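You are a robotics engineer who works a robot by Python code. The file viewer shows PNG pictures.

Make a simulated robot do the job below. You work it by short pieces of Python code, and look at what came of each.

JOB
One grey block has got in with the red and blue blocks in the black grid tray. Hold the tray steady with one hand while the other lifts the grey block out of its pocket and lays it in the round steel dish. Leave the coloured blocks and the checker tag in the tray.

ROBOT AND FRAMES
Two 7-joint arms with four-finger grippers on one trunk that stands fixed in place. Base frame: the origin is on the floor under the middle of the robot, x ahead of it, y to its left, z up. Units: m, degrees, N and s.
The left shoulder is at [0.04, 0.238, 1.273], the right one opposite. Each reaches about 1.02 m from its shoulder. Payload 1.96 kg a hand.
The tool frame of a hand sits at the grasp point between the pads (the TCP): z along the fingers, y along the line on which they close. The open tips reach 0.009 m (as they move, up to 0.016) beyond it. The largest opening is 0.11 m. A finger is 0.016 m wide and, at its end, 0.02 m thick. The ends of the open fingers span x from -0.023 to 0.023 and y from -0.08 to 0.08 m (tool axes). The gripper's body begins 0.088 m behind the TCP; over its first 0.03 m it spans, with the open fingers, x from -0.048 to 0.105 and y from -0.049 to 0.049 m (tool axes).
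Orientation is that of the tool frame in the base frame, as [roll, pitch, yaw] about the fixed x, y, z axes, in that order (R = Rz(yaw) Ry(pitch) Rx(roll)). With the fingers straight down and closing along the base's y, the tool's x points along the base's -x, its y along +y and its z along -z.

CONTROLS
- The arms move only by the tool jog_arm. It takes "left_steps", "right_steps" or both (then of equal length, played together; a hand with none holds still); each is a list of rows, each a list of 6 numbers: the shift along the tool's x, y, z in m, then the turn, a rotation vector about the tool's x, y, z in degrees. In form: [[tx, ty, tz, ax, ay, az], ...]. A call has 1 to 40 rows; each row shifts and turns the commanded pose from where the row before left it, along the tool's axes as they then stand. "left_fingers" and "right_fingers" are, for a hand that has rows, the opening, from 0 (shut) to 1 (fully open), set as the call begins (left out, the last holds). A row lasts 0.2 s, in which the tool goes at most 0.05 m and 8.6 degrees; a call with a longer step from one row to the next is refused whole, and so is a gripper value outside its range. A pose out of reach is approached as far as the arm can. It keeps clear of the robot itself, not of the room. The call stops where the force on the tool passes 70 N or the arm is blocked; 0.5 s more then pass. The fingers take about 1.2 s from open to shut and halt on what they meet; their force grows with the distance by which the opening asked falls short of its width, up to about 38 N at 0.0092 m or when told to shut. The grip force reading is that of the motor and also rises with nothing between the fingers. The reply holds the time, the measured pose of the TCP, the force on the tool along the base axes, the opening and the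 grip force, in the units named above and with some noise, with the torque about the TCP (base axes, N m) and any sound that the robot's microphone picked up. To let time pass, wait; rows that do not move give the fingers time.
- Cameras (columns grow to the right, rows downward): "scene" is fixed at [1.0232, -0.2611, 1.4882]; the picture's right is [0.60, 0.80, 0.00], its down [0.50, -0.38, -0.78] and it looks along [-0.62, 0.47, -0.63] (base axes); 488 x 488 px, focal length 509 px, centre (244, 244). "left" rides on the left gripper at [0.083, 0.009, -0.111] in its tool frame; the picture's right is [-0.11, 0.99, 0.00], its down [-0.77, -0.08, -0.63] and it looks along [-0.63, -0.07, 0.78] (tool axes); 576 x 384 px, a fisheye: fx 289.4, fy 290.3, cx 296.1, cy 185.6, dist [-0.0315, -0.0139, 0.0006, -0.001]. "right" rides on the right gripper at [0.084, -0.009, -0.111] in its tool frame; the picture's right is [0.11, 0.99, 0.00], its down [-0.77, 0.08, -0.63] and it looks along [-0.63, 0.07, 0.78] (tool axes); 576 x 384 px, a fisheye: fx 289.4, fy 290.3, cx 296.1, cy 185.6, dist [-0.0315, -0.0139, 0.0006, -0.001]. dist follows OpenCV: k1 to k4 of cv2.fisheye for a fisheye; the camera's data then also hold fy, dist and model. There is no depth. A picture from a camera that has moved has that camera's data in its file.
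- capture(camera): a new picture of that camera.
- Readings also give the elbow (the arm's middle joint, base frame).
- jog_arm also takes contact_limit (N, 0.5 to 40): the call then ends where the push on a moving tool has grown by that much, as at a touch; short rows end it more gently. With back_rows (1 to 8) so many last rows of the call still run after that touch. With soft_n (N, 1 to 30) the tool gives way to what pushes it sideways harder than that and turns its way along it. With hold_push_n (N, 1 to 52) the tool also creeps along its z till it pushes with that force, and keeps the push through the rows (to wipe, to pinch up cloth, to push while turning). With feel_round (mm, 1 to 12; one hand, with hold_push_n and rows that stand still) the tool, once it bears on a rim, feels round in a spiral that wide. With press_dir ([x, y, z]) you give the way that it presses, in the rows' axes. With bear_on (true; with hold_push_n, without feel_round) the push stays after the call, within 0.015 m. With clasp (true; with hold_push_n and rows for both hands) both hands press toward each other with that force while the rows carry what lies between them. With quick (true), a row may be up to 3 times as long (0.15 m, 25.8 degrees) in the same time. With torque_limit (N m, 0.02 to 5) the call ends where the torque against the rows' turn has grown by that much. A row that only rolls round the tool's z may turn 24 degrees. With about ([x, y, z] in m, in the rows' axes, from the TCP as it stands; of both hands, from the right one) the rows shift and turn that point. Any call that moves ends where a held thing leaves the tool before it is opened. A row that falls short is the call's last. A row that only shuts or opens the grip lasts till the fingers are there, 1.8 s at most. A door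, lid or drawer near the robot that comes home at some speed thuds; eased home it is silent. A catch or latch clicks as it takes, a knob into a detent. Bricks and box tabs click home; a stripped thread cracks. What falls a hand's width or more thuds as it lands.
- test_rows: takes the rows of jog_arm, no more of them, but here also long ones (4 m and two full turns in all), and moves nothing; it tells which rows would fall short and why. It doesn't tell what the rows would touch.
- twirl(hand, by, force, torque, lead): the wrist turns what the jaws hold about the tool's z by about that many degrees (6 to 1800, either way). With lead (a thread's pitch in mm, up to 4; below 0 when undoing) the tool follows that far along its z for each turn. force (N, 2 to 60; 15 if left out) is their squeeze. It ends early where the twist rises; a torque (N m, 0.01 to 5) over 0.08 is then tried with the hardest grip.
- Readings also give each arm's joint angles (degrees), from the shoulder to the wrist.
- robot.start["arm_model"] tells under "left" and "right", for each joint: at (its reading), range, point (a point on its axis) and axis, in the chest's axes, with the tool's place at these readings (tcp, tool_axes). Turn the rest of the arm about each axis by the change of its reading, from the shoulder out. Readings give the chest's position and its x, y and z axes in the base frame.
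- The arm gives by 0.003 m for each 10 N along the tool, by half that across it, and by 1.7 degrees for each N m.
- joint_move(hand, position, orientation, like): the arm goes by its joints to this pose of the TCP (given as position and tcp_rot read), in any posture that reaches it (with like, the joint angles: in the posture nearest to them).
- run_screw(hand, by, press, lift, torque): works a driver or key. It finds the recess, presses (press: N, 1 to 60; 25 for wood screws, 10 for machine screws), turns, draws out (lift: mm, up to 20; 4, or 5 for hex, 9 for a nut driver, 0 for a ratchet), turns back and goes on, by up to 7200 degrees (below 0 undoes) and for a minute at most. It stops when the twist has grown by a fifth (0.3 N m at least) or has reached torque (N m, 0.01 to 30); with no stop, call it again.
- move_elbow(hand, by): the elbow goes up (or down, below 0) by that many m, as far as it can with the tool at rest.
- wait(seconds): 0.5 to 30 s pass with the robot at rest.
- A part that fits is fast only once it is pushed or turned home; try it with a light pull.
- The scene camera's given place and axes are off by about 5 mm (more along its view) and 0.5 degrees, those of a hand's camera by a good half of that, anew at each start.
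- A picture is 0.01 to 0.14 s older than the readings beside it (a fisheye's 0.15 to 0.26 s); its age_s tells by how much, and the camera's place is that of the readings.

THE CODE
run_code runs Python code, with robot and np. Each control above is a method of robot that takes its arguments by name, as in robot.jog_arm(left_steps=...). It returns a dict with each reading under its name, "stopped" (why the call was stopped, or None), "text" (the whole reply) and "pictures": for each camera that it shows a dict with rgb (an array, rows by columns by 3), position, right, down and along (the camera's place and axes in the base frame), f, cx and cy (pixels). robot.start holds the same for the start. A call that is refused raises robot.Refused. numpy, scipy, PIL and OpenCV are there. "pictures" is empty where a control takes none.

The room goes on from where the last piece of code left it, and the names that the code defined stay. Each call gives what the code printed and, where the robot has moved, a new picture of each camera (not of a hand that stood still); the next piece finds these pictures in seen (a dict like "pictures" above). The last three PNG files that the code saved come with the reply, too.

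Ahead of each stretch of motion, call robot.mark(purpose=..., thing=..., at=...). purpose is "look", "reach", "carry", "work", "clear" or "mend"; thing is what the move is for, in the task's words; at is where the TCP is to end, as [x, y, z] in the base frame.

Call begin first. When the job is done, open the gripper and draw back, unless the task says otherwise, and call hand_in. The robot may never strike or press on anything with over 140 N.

Request:
begin()

```text
The code runs in /workdir/runs/start0.
clock: 0.0
left_position: [0.4487, 0.2779, 1.1494]
left_tcp_rot: [180.0, 0.0, -169.4]
left_contact_force: [-0.2, 1.1, 0.3]
left_torque: [-0.02, 0.01, -0.02]
left_grip_width: 0.1101
left_grip_force: 0.0
left_joint angles: [99.0, 56.3, -83.2, 126.2, -119.4, 122.0, -140.3]
left_elbow: [0.308, 0.589, 1.3195]
right_position: [0.4284, -0.1236, 1.1548]
right_tcp_rot: [-179.9, 0.0, -169.5]
right_contact_force: [-0.7, -0.6, 0.0]
right_torque: [0.01, -0.01, 0.03]
right_grip_width: 0.1101
right_grip_force: 0.1
right_joint angles: [97.3, 34.8, -79.7, 126.8, -117.8, 121.0, -138.4]
right_elbow: [0.4171, -0.4625, 1.3257]
chest position: [0.0003, -0.0011, 1.2731]
chest axes: [[1.0, 0.0, 0.0], [0.0, 1.0, 0.0], [0.0, 0.0, 1.0]]
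at 0 s; pictures: scene, right, left
```

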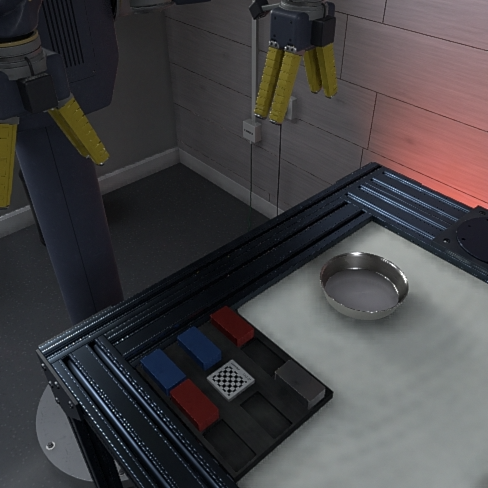

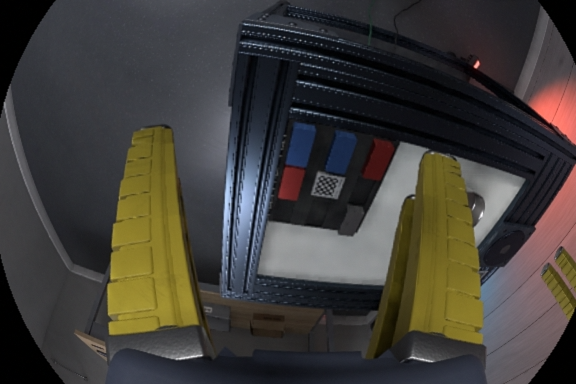

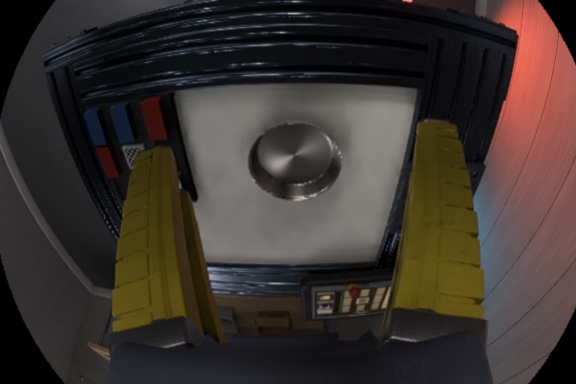

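```python
import cv2, pickle
from PIL import Image
from scipy.spatial.transform import Rotation as Rot
S=robot.start
print(S.keys())
P0=S['pictures']
for k,v in P0.items():
    print(k,{a:(b if a!='rgb' else b.shape) for a,b in v.items()})
print(S['arm_model'])
def crop(p,box,s,name,gamma=0.6):
    im=p['rgb'] if isinstance(p,dict) else p
    x0,y0,x1,y1=box
    c=im[y0:y1,x0:x1].astype(np.float32)/255
    c=(np.clip(c,0,1)**gamma*255).astype(np.uint8)
    c=cv2.resize(c,None,fx=s,fy=s,interpolation=cv2.INTER_CUBIC)
    Image.fromarray(c).save(name)
crop(P0['scene'],(120,290,350,488),5,'a.png')
crop(P0['right'],(250,100,420,260),6,'b.png')
crop(P0['left'],(60,70,370,230),4,'c.png')
```

```text
dict_keys(['stopped', 'text', 'clock', 'left_position', 'left_tcp_rot', 'left_contact_force', 'left_torque', 'left_grip_width', 'left_grip_force', 'left_joint angles', 'left_elbow', 'right_position', 'right_tcp_rot', 'right_contact_force', 'right_torque', 'right_grip_width', 'right_grip_force', 'right_joint angles', 'right_elbow', 'chest position', 'chest axes', 'pictures', 'arm_model'])
scene {'position': array([ 1.0232, -0.2611,  1.4882]), 'right': array([0.6013, 0.799 , 0.    ]), 'down': array([ 0.504 , -0.3792, -0.776 ]), 'along': array([-0.6201,  0.4666, -0.6307]), 'f': 509.3, 'cx': 244.0, 'cy': 244.0, 'age_s': 0.061, 'rgb': (488, 488, 3)}
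right {'position': array([ 0.3489, -0.1471,  1.2651]), 'right': array([-2.859e-01,  9.583e-01,  3.000e-04]), 'down': array([0.7443, 0.2219, 0.6299]), 'along': array([ 0.6035,  0.1803, -0.7767]), 'f': 289.4, 'cx': 296.1, 'cy': 185.6, 'fy': 290.3, 'dist': array([-0.0315, -0.0139,  0.0006, -0.001 ]), 'model': 'fisheye', 'age_s': 0.192, 'rgb': (384, 576, 3)}
left {'position': array([0.3657, 0.2693, 1.2602]), 'right': array([-7.920e-02,  9.968e-01,  3.000e-04]), 'down': array([0.7747, 0.0614, 0.6295]), 'along': array([ 0.6274,  0.0501, -0.7771]), 'f': 289.4, 'cx': 296.1, 'cy': 185.6, 'fy': 290.3, 'dist': array([-0.0315, -0.0139,  0.0006, -0.001 ]), 'model': 'fisheye', 'age_s': 0.251, 'rgb': (384, 576, 3)}
{'left': {'at': [98.98, 56.28, -83.19, 126.24, -119.44, 121.98, -140.25], 'range': [[-66.0, 170.0], [-23.0, 147.0], [-147.0, 147.0], [2.0, 144.0], [-164.0, 164.0], [-164.0, 164.0], [-172.0, 172.0]], 'point': [[0.04, 0.1611, 0.0], [0.04, 0.2383, 0.0], [0.1128, 0.3487, 0.0115], [0.309, 0.5881, 0.0465], [0.3743, 0.4966, 0.0698], [0.4488, 0.278, 0.1042], [0.4488, 0.2779, 0.0492]], 'axis': [[0.0, -1.0, 0.0], [-0.1562, 0.0, 0.9877], [-0.5483, -0.8317, -0.0867], [0.2525, -0.0658, -0.9654], [-0.3189, 0.9363, -0.1472], [0.4219, 0.7565, 0.4997], [0.0003, 0.0005, 1.0]], 'slides': [False, False, False, False, False, False, False], 'tcp': [0.4487, 0.2779, -0.1236], 'tool_axes': [[-0.9829, -0.184, 0.0004], [-0.184, 0.9829, -0.0004], [-0.0003, -0.0005, -1.0]]}, 'right': {'at': [97.35, 34.81, -79.7, 126.84, -117.81, 120.98, -138.42], 'range': [[-66.0, 170.0], [-23.0, 147.0], [-147.0, 147.0], [2.0, 144.0], [-164.0, 164.0], [-164.0, 164.0], [-172.0, 172.0]], 'point': [[0.04, -0.1611, 0.0], [0.04, -0.2383, 0.0], [0.1481, -0.3141, 0.0139], [0.418, -0.4642, 0.0547], [0.4435, -0.3546, 0.0774], [0.4293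, -0.1236, 0.1093], [0.4293, -0.1236, 0.0543]], 'axis': [[0.0, -1.0, 0.0], [0.1279, 0.0, -0.9918], [0.8143, -0.5708, 0.105], [-0.227, -0.1468, 0.9628], [-0.0608, 0.9888, 0.1364], [-0.6832, 0.5327, -0.4994], [-0.0006, 0.0006, -1.0]], 'slides': [False, False, False, False, False, False, False], 'tcp': [0.4292, -0.1235, -0.1186], 'tool_axes': [[-0.9833, -0.1818, 0.0005], [-0.1818, 0.9833, 0.0007], [-0.0006, 0.0006, -1.0]]}}
at 0 s; pictures: a.png, b.png, c.png
```

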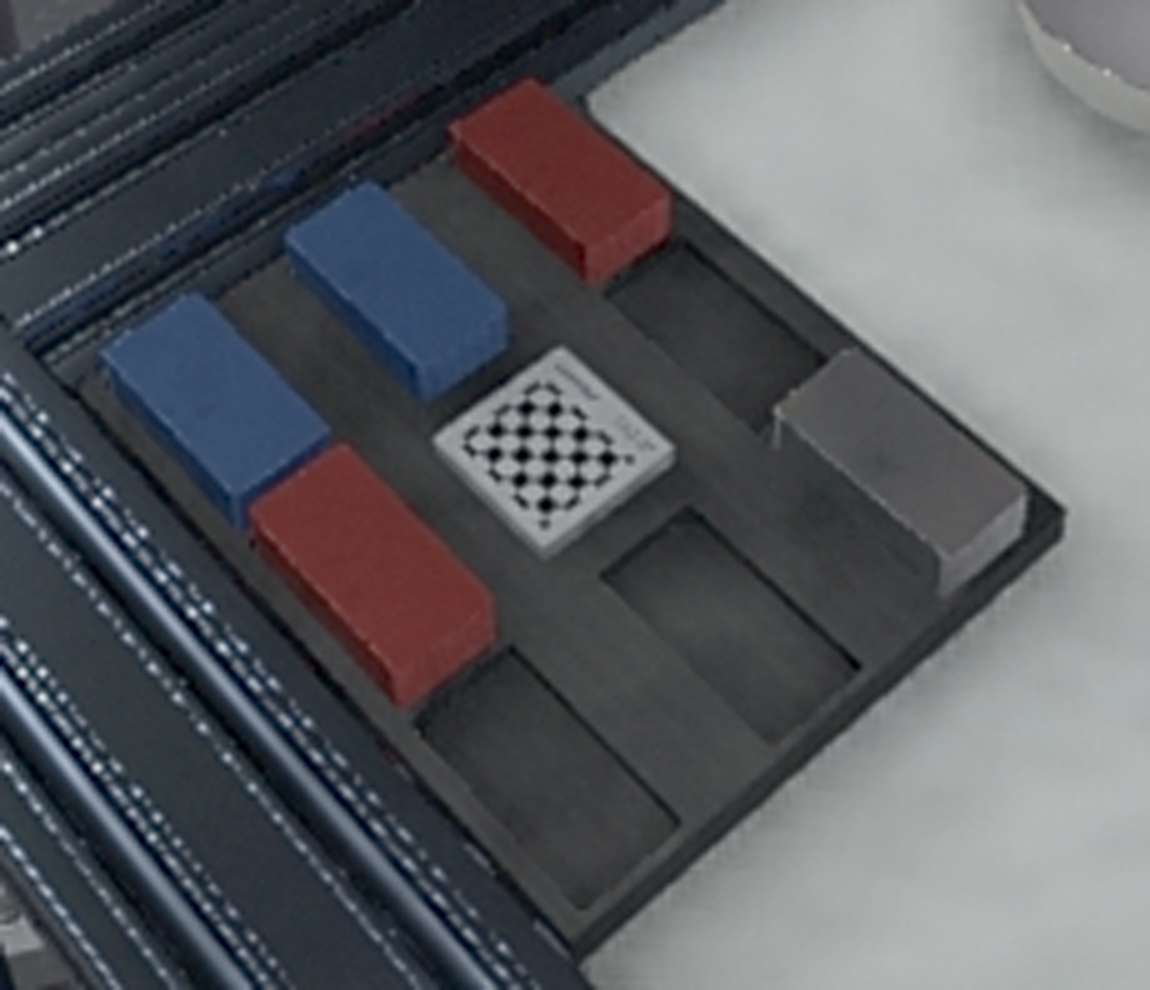

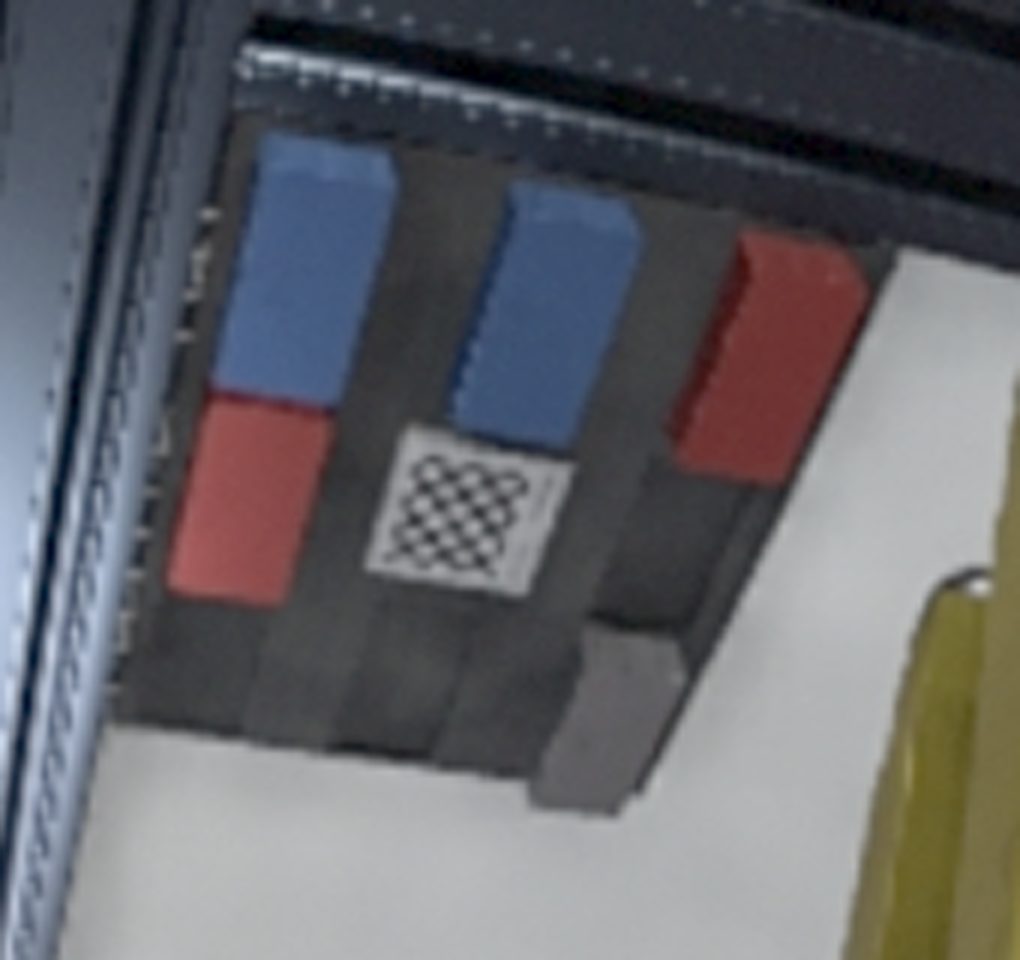

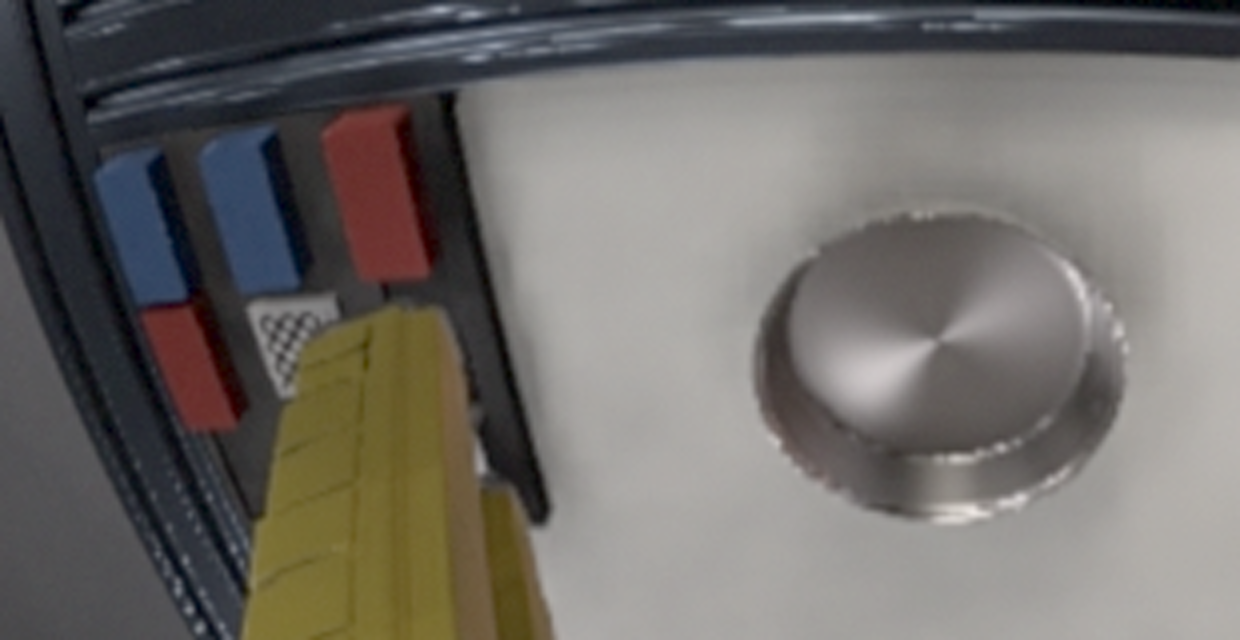

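```python
def ray(p,u,v):
    x=(u-p['cx'])/p['f']; y=(v-p['cy'])/p.get('fy',p['f'])
    if p.get('model')=='fisheye':
        td=np.hypot(x,y); t=td; k=p['dist']
        for i in range(20):
            f=t*(1+k[0]*t**2+k[1]*t**4+k[2]*t**6+k[3]*t**8)-td
            df=1+3*k[0]*t**2+5*k[1]*t**4+7*k[2]*t**6+9*k[3]*t**8
            t-=f/df
        d=np.array([x/max(td,1e-9)*np.sin(t),y/max(td,1e-9)*np.sin(t),np.cos(t)])
    else:
        d=np.array([x,y,1.]); d/=np.linalg.norm(d)
    R=np.stack([p['right'],p['down'],p['along']],1)
    d=R@d
    return np.array(p['position']),d/np.linalg.norm(d)
def proj(p,X):
    X=np.atleast_2d(X)
    R=np.stack([p['right'],p['down'],p['along']],0)
    c=(X-p['position'])@R.T
    if p.get('model')=='fisheye':
        r=np.hypot(c[:,0],c[:,1]); t=np.arctan2(r,c[:,2]); k=p['dist']
        td=t*(1+k[0]*t**2+k[1]*t**4+k[2]*t**6+k[3]*t**8)
        x=c[:,0]/np.maximum(r,1e-9)*td; y=c[:,1]/np.maximum(r,1e-9)*td
    else:
        x=c[:,0]/c[:,2]; y=c[:,1]/c[:,2]
    return np.stack([p['cx']+p['f']*x,p['cy']+p.get('fy',p['f'])*y],1)
def tri(obs):
    A=np.zeros((3,3));b=np.zeros(3);rs=[]
    for p,u,v in obs:
        o,d=ray(p,u,v); M=np.eye(3)-np.outer(d,d); A+=M;b+=M@o; rs.append((o,M))
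    X=np.linalg.solve(A,b)
    return X,[round(float(np.linalg.norm(M@(X-o))),4) for o,M in rs]
def onz(p,u,v,z):
    o,d=ray(p,u,v); return o+d*(z-o[2])/d[2]
def un(box,s): return lambda x,y:(box[0]+(x+.5)/s-.5,box[1]+(y+.5)/s-.5)
us=un((120,290),5); ur=un((250,100),6); ul=un((60,70),4)
sc,rc,lc=P0['scene'],P0['right'],P0['left']
feat={
'tag_nr':[(sc,*us(433,440)),(rc,*ur(410,425)),(lc,*ul(248,302))],
'tag_nl':[(sc,*us(560,345)),(rc,*ur(575,460)),(lc,*ul(336,294))],
'tag_fl':[(sc,*us(677,450)),(rc,*ur(527,596))],
'tag_fr':[(sc,*us(545,550)),(rc,*ur(365,570))],
'grey_fr':[(sc,*us(945,560)),(rc,*ur(528,805))],
'grey_fl':[(sc,*us(1027,490)),(rc,*ur(617,815))],
'grey_nl':[(sc,*us(853,348)),(rc,*ur(685,675))],
'red1_fr':[(sc,*us(588,248)),(rc,*ur(678,468)),(lc,*ul(360,280))],
'red1_fl':[(sc,*us(670,195)),(rc,*ur(782,487)),(lc,*ul(428,277))],
'red2_fr':[(sc,*us(397,675)),(rc,*ur(165,590)),(lc,*ul(186,430))],
'red2_fl':[(sc,*us(493,597)),(rc,*ur(280,607)),(lc,*ul(236,428))],
'tray_fl':[(sc,*us(1063,510)),(rc,*ur(645,793))],
}
for k,o in feat.items():
    X,r=tri(o); print(k,X.round(4),r)
    if len(o)==3: print('    hand only',tri(o[1:])[0].round(4),tri(o[1:])[1])
# averaged images
AV={}
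for c in ['scene','right','left']:
    ims=[]
    for i in range(8):
        r=robot.capture(camera=c); ims.append(r['pictures'][c]['rgb'].astype(np.float32))
    AV[c]=dict(r['pictures'][c]); AV[c]['rgb']=np.mean(ims,0)
print(r['text'])
crop(AV['scene'],(300,230,430,340),8,'a.png',0.8)
crop(AV['scene'],(0,0,488,488),2.5,'b.png',0.6)
```

```text
tag_nr [ 0.6198 -0.0293  0.8608] [0.0025, 0.0025, 0.0033]
    hand only [ 0.6155 -0.0285  0.8664] [0.0006, 0.0006]
tag_nl [0.6153 0.0212 0.8618] [0.002, 0.0027, 0.003]
    hand only [0.6119 0.0217 0.8664] [0.0017, 0.0017]
tag_fl [0.6694 0.0274 0.8627] [0.0022, 0.0022]
tag_fr [ 0.6739 -0.024   0.8627] [0.0016, 0.0016]
grey_fr [0.7491 0.0592 0.8739] [0.0021, 0.0021]
grey_fl [0.7463 0.0925 0.8738] [0.0014, 0.0014]
grey_nl [0.6784 0.0862 0.8733] [0.0014, 0.0014]
red1_fr [0.5993 0.0442 0.8764] [0.0025, 0.0035, 0.0032]
    hand only [0.5956 0.0449 0.8817] [0.0018, 0.0018]
red1_fl [0.5971 0.0777 0.8762] [0.0026, 0.0033, 0.0031]
    hand only [0.5932 0.0779 0.8817] [0.0014, 0.0014]
red2_fr [ 0.6868 -0.0838  0.8758] [0.0019, 0.0026, 0.0031]
    hand only [ 0.6823 -0.0823  0.8805] [0.0015, 0.0015]
red2_fl [ 0.683  -0.0494  0.876 ] [0.002, 0.003, 0.0028]
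    hand only [ 0.6787 -0.0479  0.8809] [0.0015, 0.0015]
tray_fl [0.7496 0.1069 0.8568] [0.0023, 0.0023]
taken
at 0 s; pictures: a.png, b.png
```

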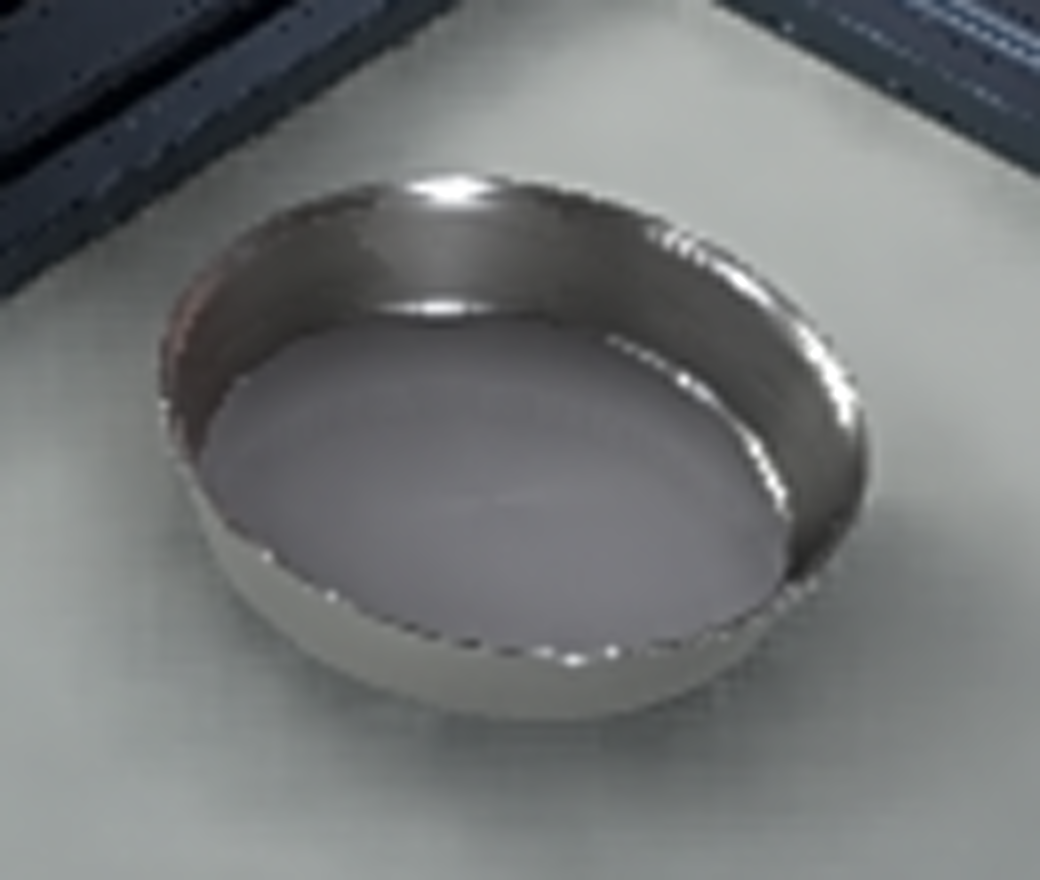

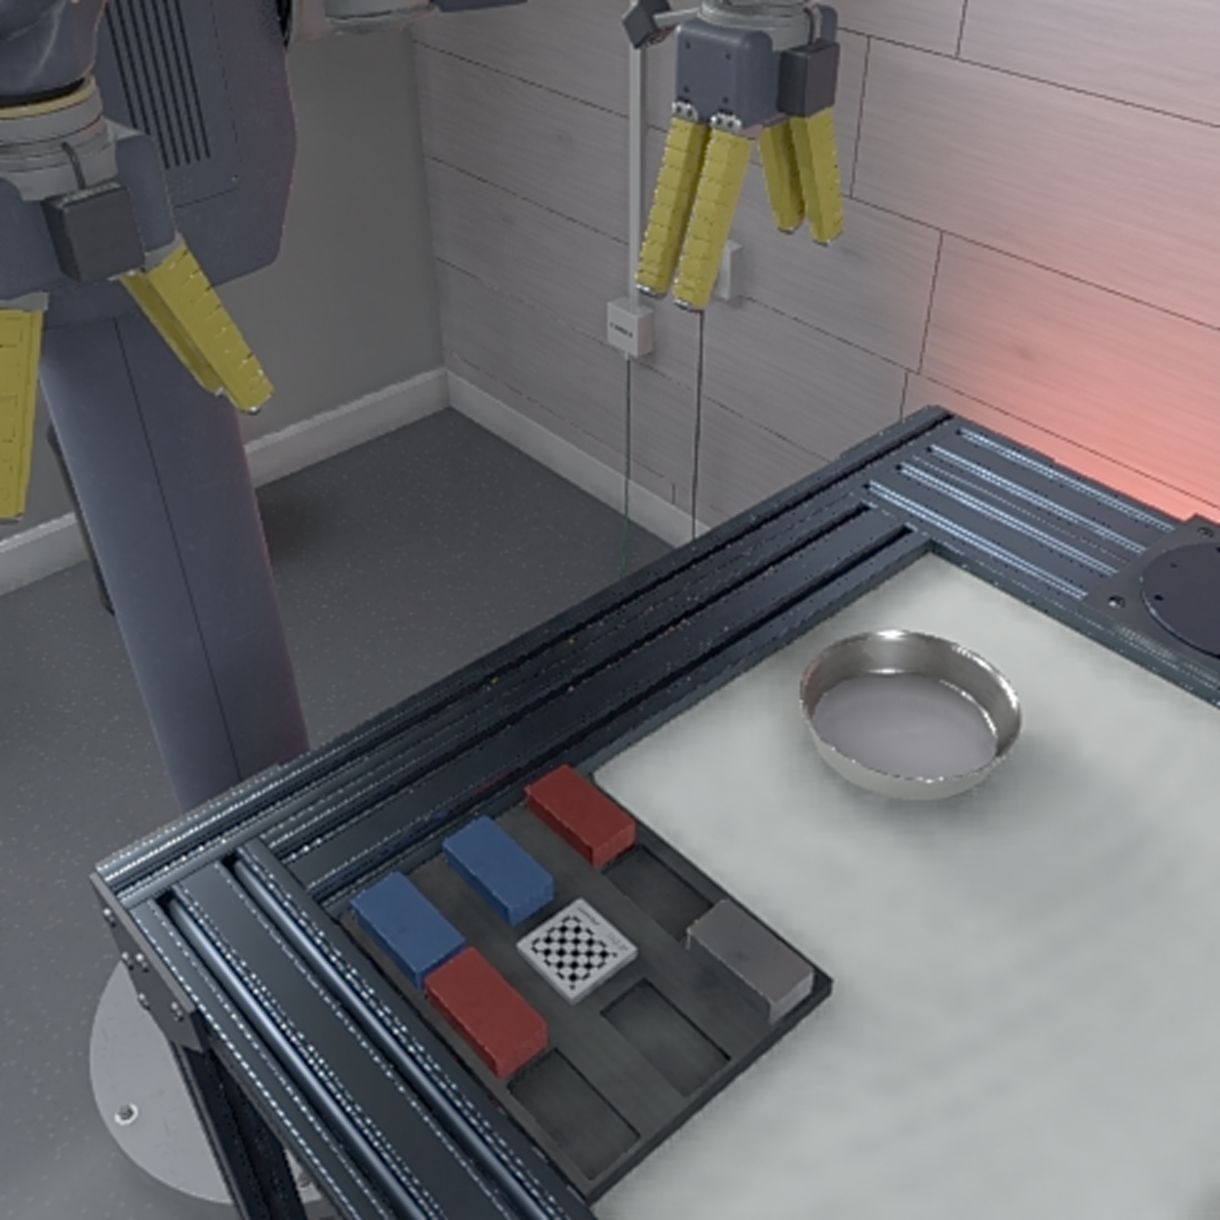

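```python
def topview(p,z,xr,yr,res=0.0003,name='a.png',gamma=0.55,step=0.02):
    xs=np.arange(xr[1],xr[0],-res); ys=np.arange(yr[1],yr[0],-res)
    X,Y=np.meshgrid(xs,ys,indexing='ij')
    uv=proj(p,np.stack([X.ravel(),Y.ravel(),np.full(X.size,z)],1)).astype(np.float32)
    im=cv2.remap(np.asarray(p['rgb'],np.float32),uv[:,0].reshape(X.shape),uv[:,1].reshape(X.shape),cv2.INTER_CUBIC)
    im=(np.clip(im/255,0,1)**gamma*255).astype(np.uint8)
    for x in np.arange(np.ceil(xr[0]/step)*step,xr[1],step):
        r=int((xr[1]-x)/res); cv2.putText(im,'%.2f'%x,(0,r+4),0,0.45,(255,255,0),1)
        for y in np.arange(np.ceil(yr[0]/step)*step,yr[1],step):
            c=int((yr[1]-y)/res); cv2.circle(im,(c,r),1,(0,255,0),-1)
    for y in np.arange(np.ceil(yr[0]/step)*step,yr[1],step):
        c=int((yr[1]-y)/res); cv2.putText(im,'%.2f'%y,(c-18,12),0,0.45,(255,255,0),1)
    Image.fromarray(im).save(name); return im
topview(AV['scene'],0.857,(0.48,0.80),(-0.18,0.14),name='a.png')
topview(AV['right'],0.857,(0.48,0.80),(-0.18,0.14),name='b.png')
from scipy.optimize import least_squares
ud=un((300,230),8)
rimS=[ud(*q) for q in [(160,370),(200,275),(300,207),(450,174),(600,198),(740,265),(830,350),(872,450),(835,560),(720,638),(575,660),(430,638),(330,597),(265,555),(190,470)]]
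rimL=[ul(*q) for q in [(753,360),(775,290),(830,235),(925,205),(1030,230),(1100,290),(1128,360),(1100,445),(1030,502),(950,522),(860,505),(790,455)]]
def res(q):
    r=[]
    for p,pts in((sc,rimS),(lc,rimL)):
        for u,v in pts:
            X=onz(p,u,v,q[2]); r.append(np.hypot(X[0]-q[0],X[1]-q[1])-q[3])
    return r
f=least_squares(res,[0.65,0.29,0.88,0.075]); print('rim',f.x.round(4),np.abs(f.fun).max())
print('floor centre',tri([(sc,*ud(497,497)),(lc,*ul(937,342))]))
print('table by tray corner',tri([(sc,*us(1063,537)),(lc,*ul(551,512))]))
print('tray top corner',tri([(sc,*us(1063,510)),(lc,*ul(540,527))]))
```

```text
rim [0.6295 0.2909 0.8825 0.0754] 0.004402010187345609
floor centre (array([0.63120796, 0.28951335, 0.854585  ]), [0.0037, 0.0037])
table by tray corner (array([0.75011744, 0.10292285, 0.84394185]), [0.0024, 0.0024])
tray top corner (array([0.74893608, 0.1012508 , 0.85721272]), [0.003, 0.003])
at 0 s; pictures: a.png, b.png
```

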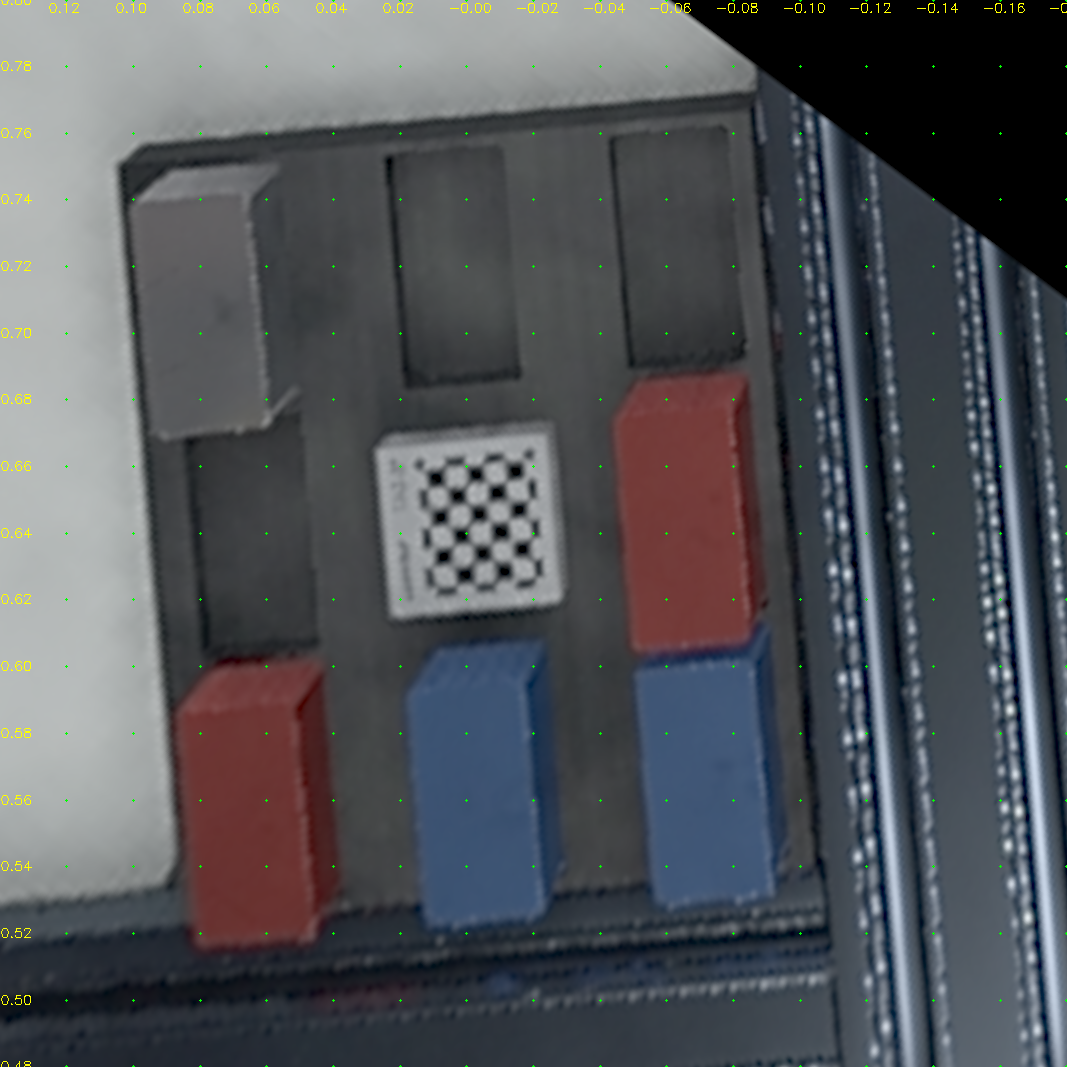

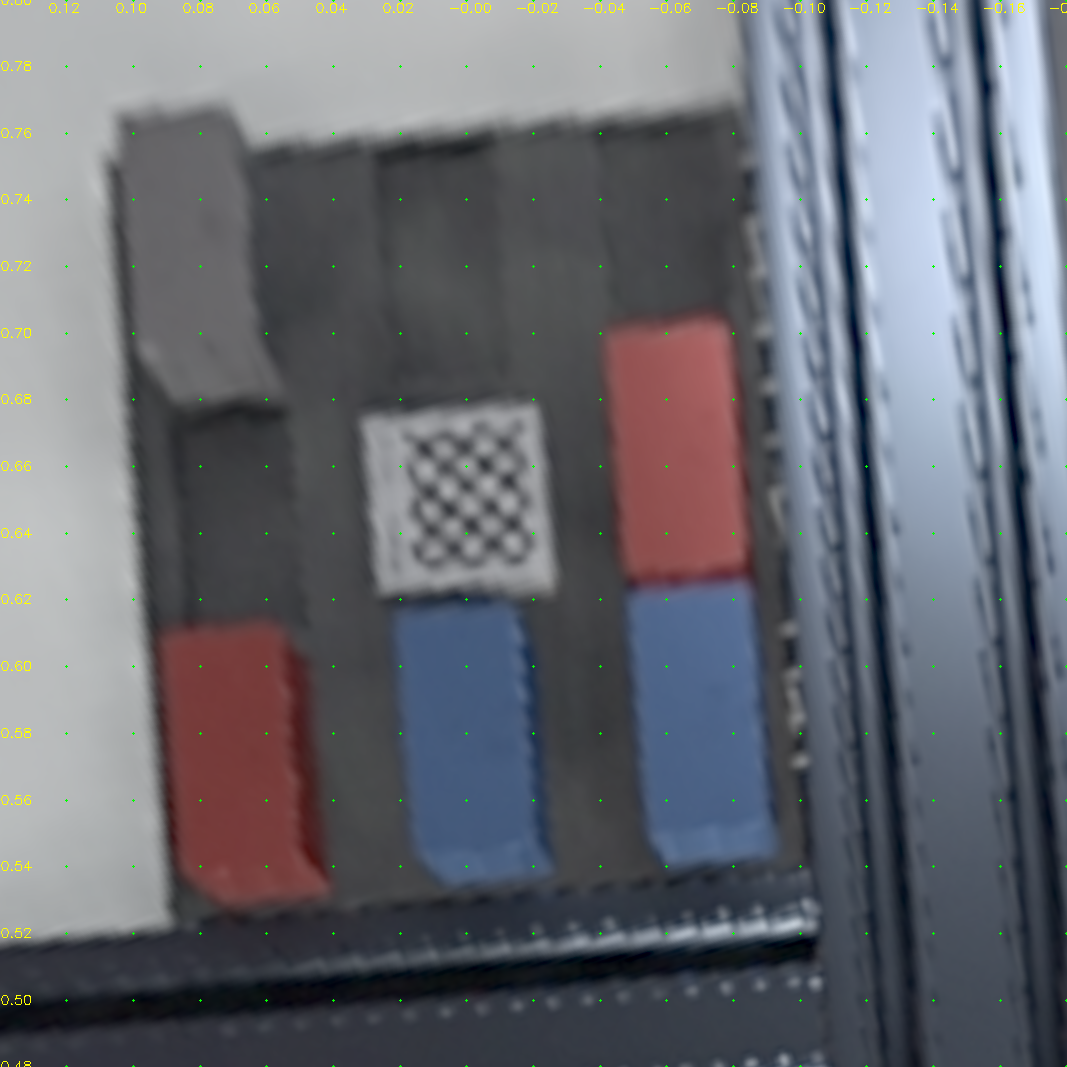

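```python
from scipy.spatial.transform import Slerp
def Rm(rpy): return Rot.from_euler('xyz',rpy,degrees=True)
def pose(r,h): return np.array(r[h+'_position']),Rm(r[h+'_tcp_rot'])
def rows_from(poses):
    out=[]
    for (p0,R0),(p1,R1) in zip(poses[:-1],poses[1:]):
        out.append([*map(float,R0.inv().apply(p1-p0)),*map(float,(R0.inv()*R1).as_rotvec(degrees=True))])
    return out
def bez(ctrl,t):
    c=np.array(ctrl,float)
    while len(c)>1: c=c[:-1]*(1-t)+c[1:]*t
    return c[0]
def path(ctrl,R0,R1,n,ease=True):
    ts=np.linspace(0,1,400); pts=np.array([bez(ctrl,t) for t in ts])
    s=np.r_[0,np.cumsum(np.linalg.norm(np.diff(pts,axis=0),axis=1))]; s/=max(s[-1],1e-9)
    sl=Slerp([0,1],Rot.concatenate([R0,R1])); out=[]
    for u in np.linspace(0,1,n+1):
        e=u*u*(3-2*u) if ease else u
        out.append((bez(ctrl,np.interp(e,s,ts)),sl(min(e,1))))
    return out
yaw=4.8
RL=Rm([180,0,-180+yaw])
RR=Rot.from_euler('z',yaw,degrees=True)*Rot.from_euler('x',25,degrees=True)*Rm([180,0,180])
print(RR.as_euler('xyz',degrees=True),RR.as_matrix().round(3))
pl,Rl=pose(S,'left'); pr,Rr=pose(S,'right')
preL=np.array([0.712,0.074,0.945]); preR=np.array([0.725,-0.023,0.915])
PL=path([pl,[0.68,0.14,1.12],preL],Rl,RL,16)
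PR=path([pr,[0.70,-0.06,1.08],preR],Rr,RR,16)
PL2=PL+[(np.array([0.712,0.074,0.91]),RL),(np.array([0.712,0.074,0.876]),RL),(np.array([0.712,0.074,0.95]),RL),(np.array([0.63,0.29,0.95]),RL),(np.array([0.63,0.29,0.87]),RL)]
PR2=PR+[(np.array([0.725,-0.023,0.875]),RR)]*5
t=robot.test_rows(left_steps=rows_from(PL2),right_steps=rows_from(PR2)); print(t['text'])
print(np.abs(np.linalg.norm(np.array(rows_from(PL))[:,:3],axis=1)).max(),np.linalg.norm(np.array(rows_from(PR))[:,:3],axis=1).max())
for a,b in zip(PL,PR): print(a[0].round(3),b[0].round(3))
```

```text
[ 155.     0.  -175.2] [[-0.996 -0.076 -0.035]
 [-0.084  0.903  0.421]
 [ 0.     0.423 -0.906]]
every row is in reach
0.03863650910495269 0.038801515854080176
[0.449 0.278 1.149] [ 0.428 -0.124  1.155]
[0.453 0.276 1.149] [ 0.433 -0.123  1.154]
[0.464 0.269 1.147] [ 0.445 -0.12   1.15 ]
[0.481 0.258 1.144] [ 0.464 -0.115  1.144]
[0.503 0.245 1.14 ] [ 0.489 -0.109  1.136]
[0.529 0.228 1.133] [ 0.518 -0.102  1.125]
[0.557 0.21  1.124] [ 0.549 -0.093  1.112]
[0.587 0.19  1.111] [ 0.581 -0.084  1.095]
[0.615 0.169 1.094] [ 0.614 -0.075  1.076]
[0.641 0.149 1.075] [ 0.644 -0.065  1.053]
[0.664 0.13  1.051] [ 0.67  -0.055  1.028]
[0.682 0.113 1.027] [ 0.691 -0.046  1.001]
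[0.695 0.099 1.002] [ 0.706 -0.038  0.975]
[0.703 0.088 0.979] [ 0.716 -0.032  0.951]
[0.709 0.08  0.961] [ 0.722 -0.027  0.932]
[0.711 0.076 0.949] [ 0.724 -0.024  0.92 ]
[0.712 0.074 0.945] [ 0.725 -0.023  0.915]
at 0 s; pictures: scene
```

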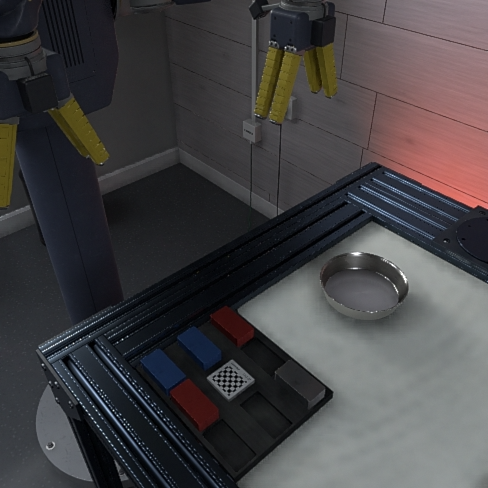

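```python
robot.mark(purpose="reach",thing="black grid tray (right hand) and grey block (left hand)",at=[0.725,-0.023,0.876])
r=robot.jog_arm(left_steps=rows_from(PL),right_steps=rows_from(PR),left_fingers=0.55,right_fingers=0.0)
print(r['text'])
```

```text
clock: 3.7
left_position: [0.7129, 0.0743, 0.9449]
left_tcp_rot: [-179.8, -0.3, -175.3]
left_contact_force: [0.0, -0.4, -0.5]
left_torque: [0.02, 0.02, 0.03]
left_grip_width: 0.0612
left_grip_force: 2.9
left_joint angles: [81.7, 14.7, -90.5, 65.0, -127.5, 101.6, -156.0]
left_elbow: [0.475, 0.3165, 1.208]
right_position: [0.7233, -0.0205, 0.9141]
right_tcp_rot: [155.0, 0.0, -175.2]
right_contact_force: [-0.6, 0.4, 0.2]
right_torque: [0.0, -0.02, 0.01]
right_grip_width: 0.0
right_grip_force: 29.4
right_joint angles: [71.7, 15.3, -76.4, 59.1, -114.3, 87.2, -171.6]
right_elbow: [0.4559, -0.3263, 1.1431]
left joints allow a turn about the tool's z of: [20.0, -340.0]
right joints allow a turn about the tool's z of: [360.0, 0.0]
chest position: [0.0003, -0.001, 1.2731]
chest axes: [[1.0, 0.0, 0.0], [0.0, 1.0, -0.0001], [0.0, 0.0001, 1.0]]
at 4 s; pictures: scene, right, left
```

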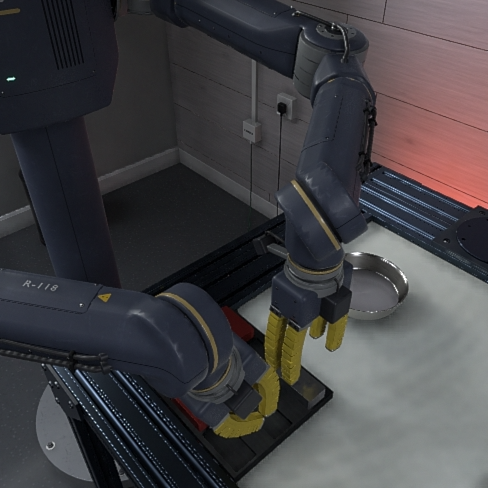

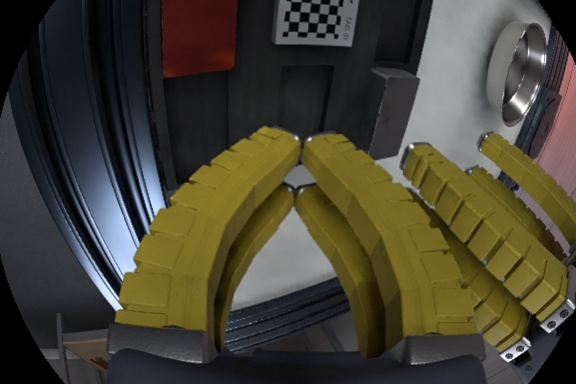

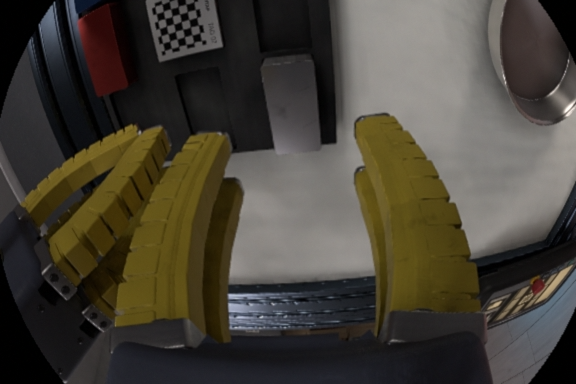

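```python
r1=r
def avg(c,n=6):
    ims=[];ps=[]
    for i in range(n):
        q=robot.capture(camera=c)['pictures'][c]; ims.append(q['rgb'].astype(np.float32)); ps.append(q)
    d=dict(q); d['rgb']=np.mean(ims,0)
    for k in ['position','right','down','along']: d[k]=np.mean([p[k] for p in ps],0)
    return d
A1={c:avg(c) for c in ['scene','right','left']}
for c in ['right','left']: print(c,A1[c]['position'],A1[c]['along'])
crop(A1['right'],(200,0,500,220),4,'a.png',0.55)
crop(A1['left'],(100,0,400,220),4,'b.png',0.55)
crop(A1['scene'],(170,260,380,480),5,'c.png',0.6)
```

```text
right [ 0.6436 -0.0832  1.0113] [ 0.5922  0.4397 -0.6753]
left [0.6292 0.0756 1.0555] [ 0.6269 -0.0162 -0.779 ]
at 4 s; pictures: a.png, b.png, c.png
```

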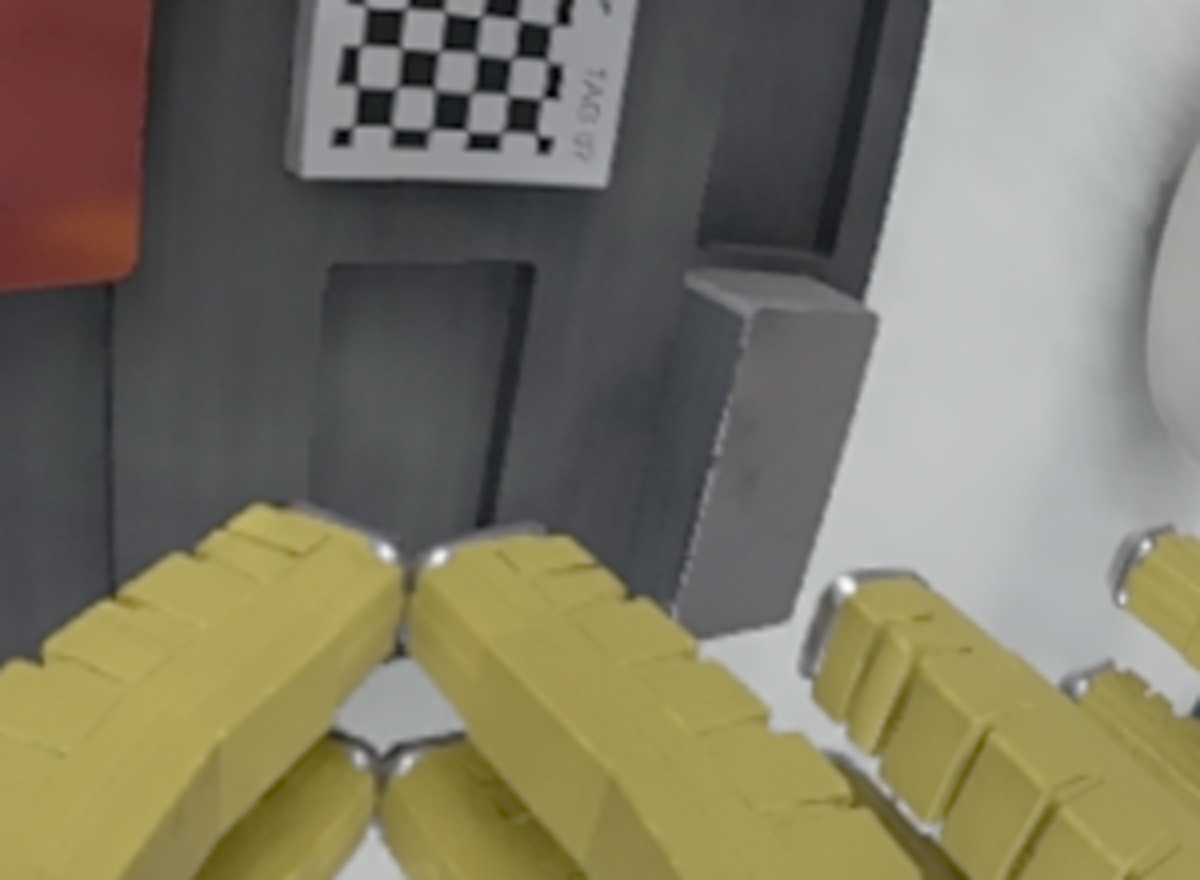

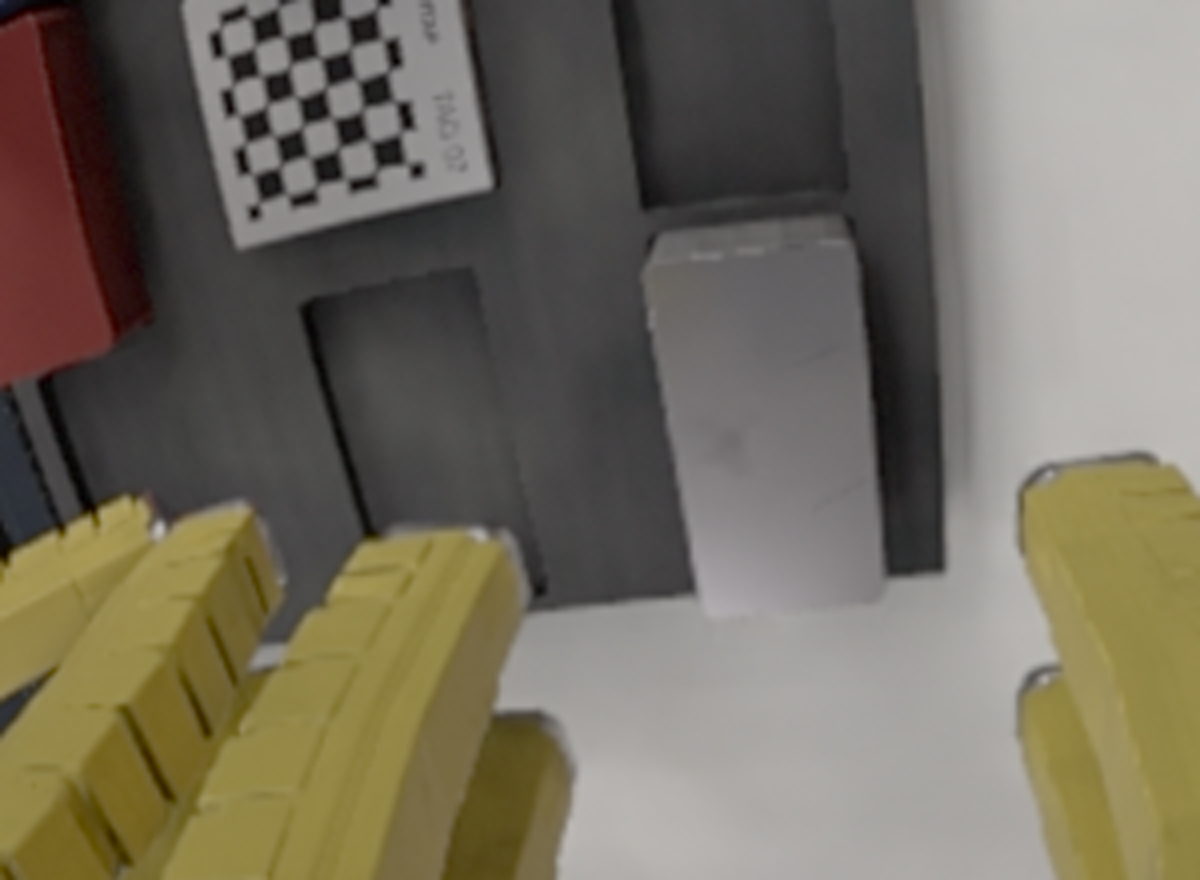

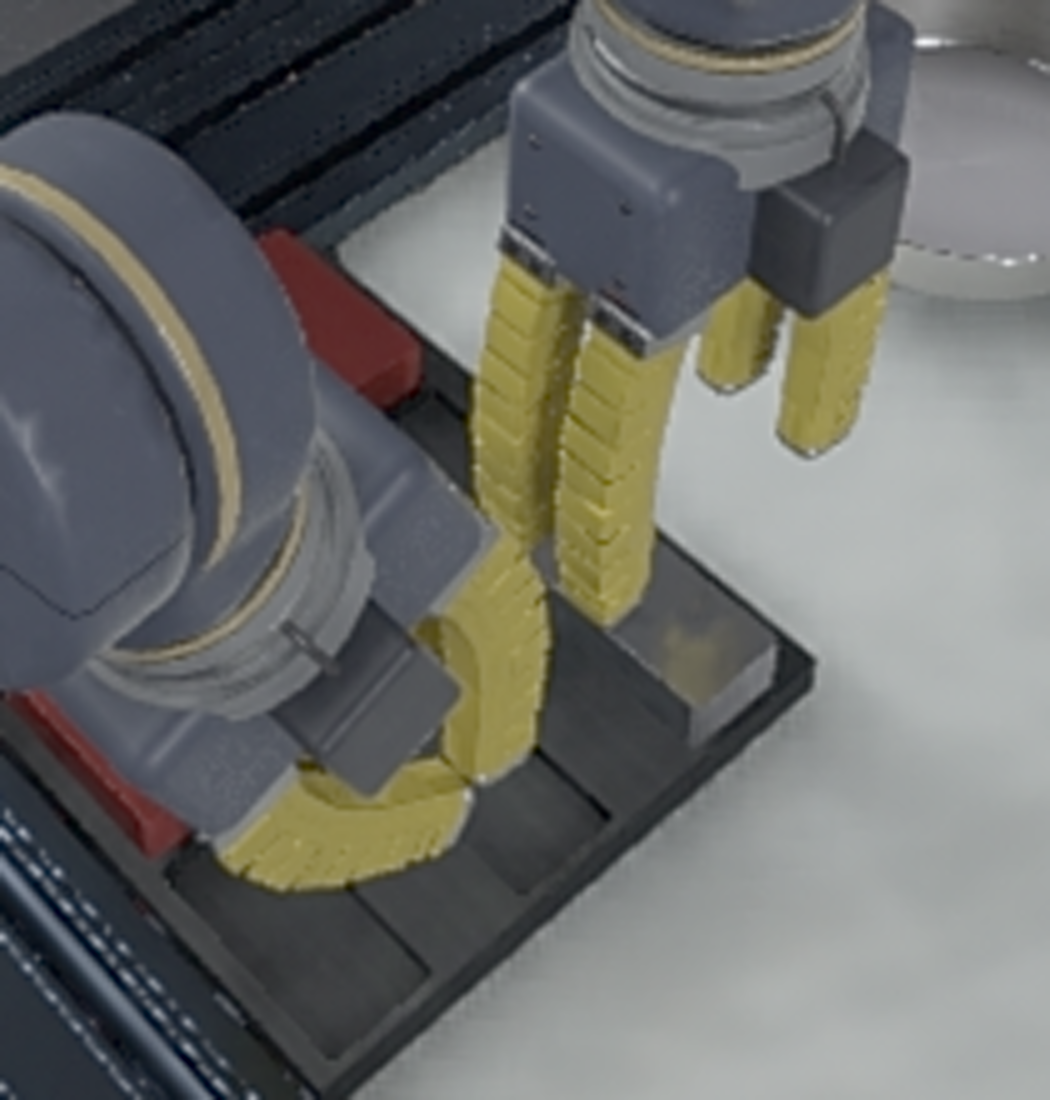

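```python
R1,L1,S1=A1['right'],A1['left'],A1['scene']
a=un((200,0),4); b=un((100,0),4); c=un((170,260),5)
F={
'tag_fr':[(R1,*a(301,179)),(L1,*b(236,250))],
'tag_fl':[(R1,*a(607,188)),(L1,*b(495,187))],
'pock_nr':[(R1,*a(328,265)),(L1,*b(300,303))],
'pock_nl':[(R1,*a(536,262)),(L1,*b(474,267))],
'pockL_fr':[(R1,*a(697,245)),(L1,*b(641,210))],
'pockL_fl':[(R1,*a(835,255)),(L1,*b(848,190))],
'g_nr':[(R1,*a(750,310)),(L1,*b(643,264))],
'g_nl':[(R1,*a(880,312)),(L1,*b(857,238))],
'g_fl':[(R1,*a(792,622)),(L1,*b(886,600))],
'g_fr':[(R1,*a(668,645)),(L1,*b(703,619))],
'red_fl':[(R1,*a(137,278)),(L1,*b(113,350))],
'Rtip_meet':[(R1,*a(407,570)),(L1,*b(163,530))],
'Rtip_outer':[(R1,*a(255,503)),(L1,*b(128,495))],
}
G={}
for k,o in F.items():
    X,e=tri(o); G[k]=X; print(k,X.round(4),e)
gc=np.mean([G[k] for k in['g_nr','g_nl','g_fl','g_fr']],0); print(gc)
d=G['g_fl']+G['g_fr']-G['g_nl']-G['g_nr']; print(np.degrees(np.arctan2(d[1],d[0])))
# left fingers in own camera on plane tool x=+0.015
p,Rq=pose(r1,'left')
for nm,uv in (('Lr',b(528,590)),('Ll',b(1020,520))):
    o,dd=ray(L1,*uv); o=Rq.inv().apply(o-p); dd=Rq.inv().apply(dd); print(nm,(o+dd*(0.013-o[0])/dd[0]).round(4))
p,Rq=pose(r1,'right')
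for nm,uv,xx in (('meet',a(407,580),0.015),('inner end',a(385,540),0.02),('outer end',a(295,503),0.02),('outer',a(255,503),0.023),('o2',a(115,598),0.023)):
    o,dd=ray(R1,*uv); o=Rq.inv().apply(o-p); dd=Rq.inv().apply(dd); X=o+dd*(xx-o[0])/dd[0]; print(nm,X.round(4),(Rq.apply(X)+p).round(4))
topview(R1,0.858,(0.64,0.80),(-0.12,0.13),0.00025,name='a.png')
topview(L1,gc[2],(0.64,0.80),(-0.12,0.13),0.00025,name='b.png')
```

```text
tag_fr [ 0.6683 -0.0227  0.8674] [0.0012, 0.0012]
tag_fl [0.664  0.0268 0.8675] [0.0011, 0.0011]
pock_nr [ 0.6818 -0.0142  0.8624] [0.0012, 0.0012]
pock_nl [0.6788 0.0203 0.8631] [0.0009, 0.0009]
pockL_fr [0.6711 0.0504 0.8646] [0.0013, 0.0013]
pockL_fl [0.668  0.0845 0.8649] [0.0007, 0.0007]
g_nr [0.6772 0.052  0.8792] [0.0016, 0.0016]
g_nl [0.6736 0.0852 0.8787] [0.0012, 0.0012]
g_fl [0.7397 0.0905 0.8802] [0.0015, 0.0015]
g_fr [0.7426 0.0575 0.8804] [0.0013, 0.0013]
red_fl [ 0.6798 -0.0465  0.8788] [0.0012, 0.0012]
Rtip_meet [ 0.7014 -0.0228  0.914 ] [0.0021, 0.0021]
Rtip_outer [ 0.6997 -0.0363  0.9011] [0.0015, 0.0015]
[0.70825386 0.07129351 0.87961287]
4.7307518837335865
Lr [ 0.013  -0.0321  0.0124]
Ll [0.013  0.0304 0.0185]
meet [0.015  0.0004 0.0054] [ 0.7081 -0.0191  0.9094]
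inner end [ 0.02   -0.0027  0.0056] [ 0.7034 -0.0223  0.9079]
outer end [ 0.02   -0.0136  0.0128] [ 0.7039 -0.0291  0.8967]
outer [ 0.023  -0.018   0.0063] [ 0.7015 -0.036   0.9008]
o2 [ 0.023  -0.0299 -0.016 ] [ 0.7032 -0.0562  0.916 ]
at 4 s; pictures: a.png, b.png
```

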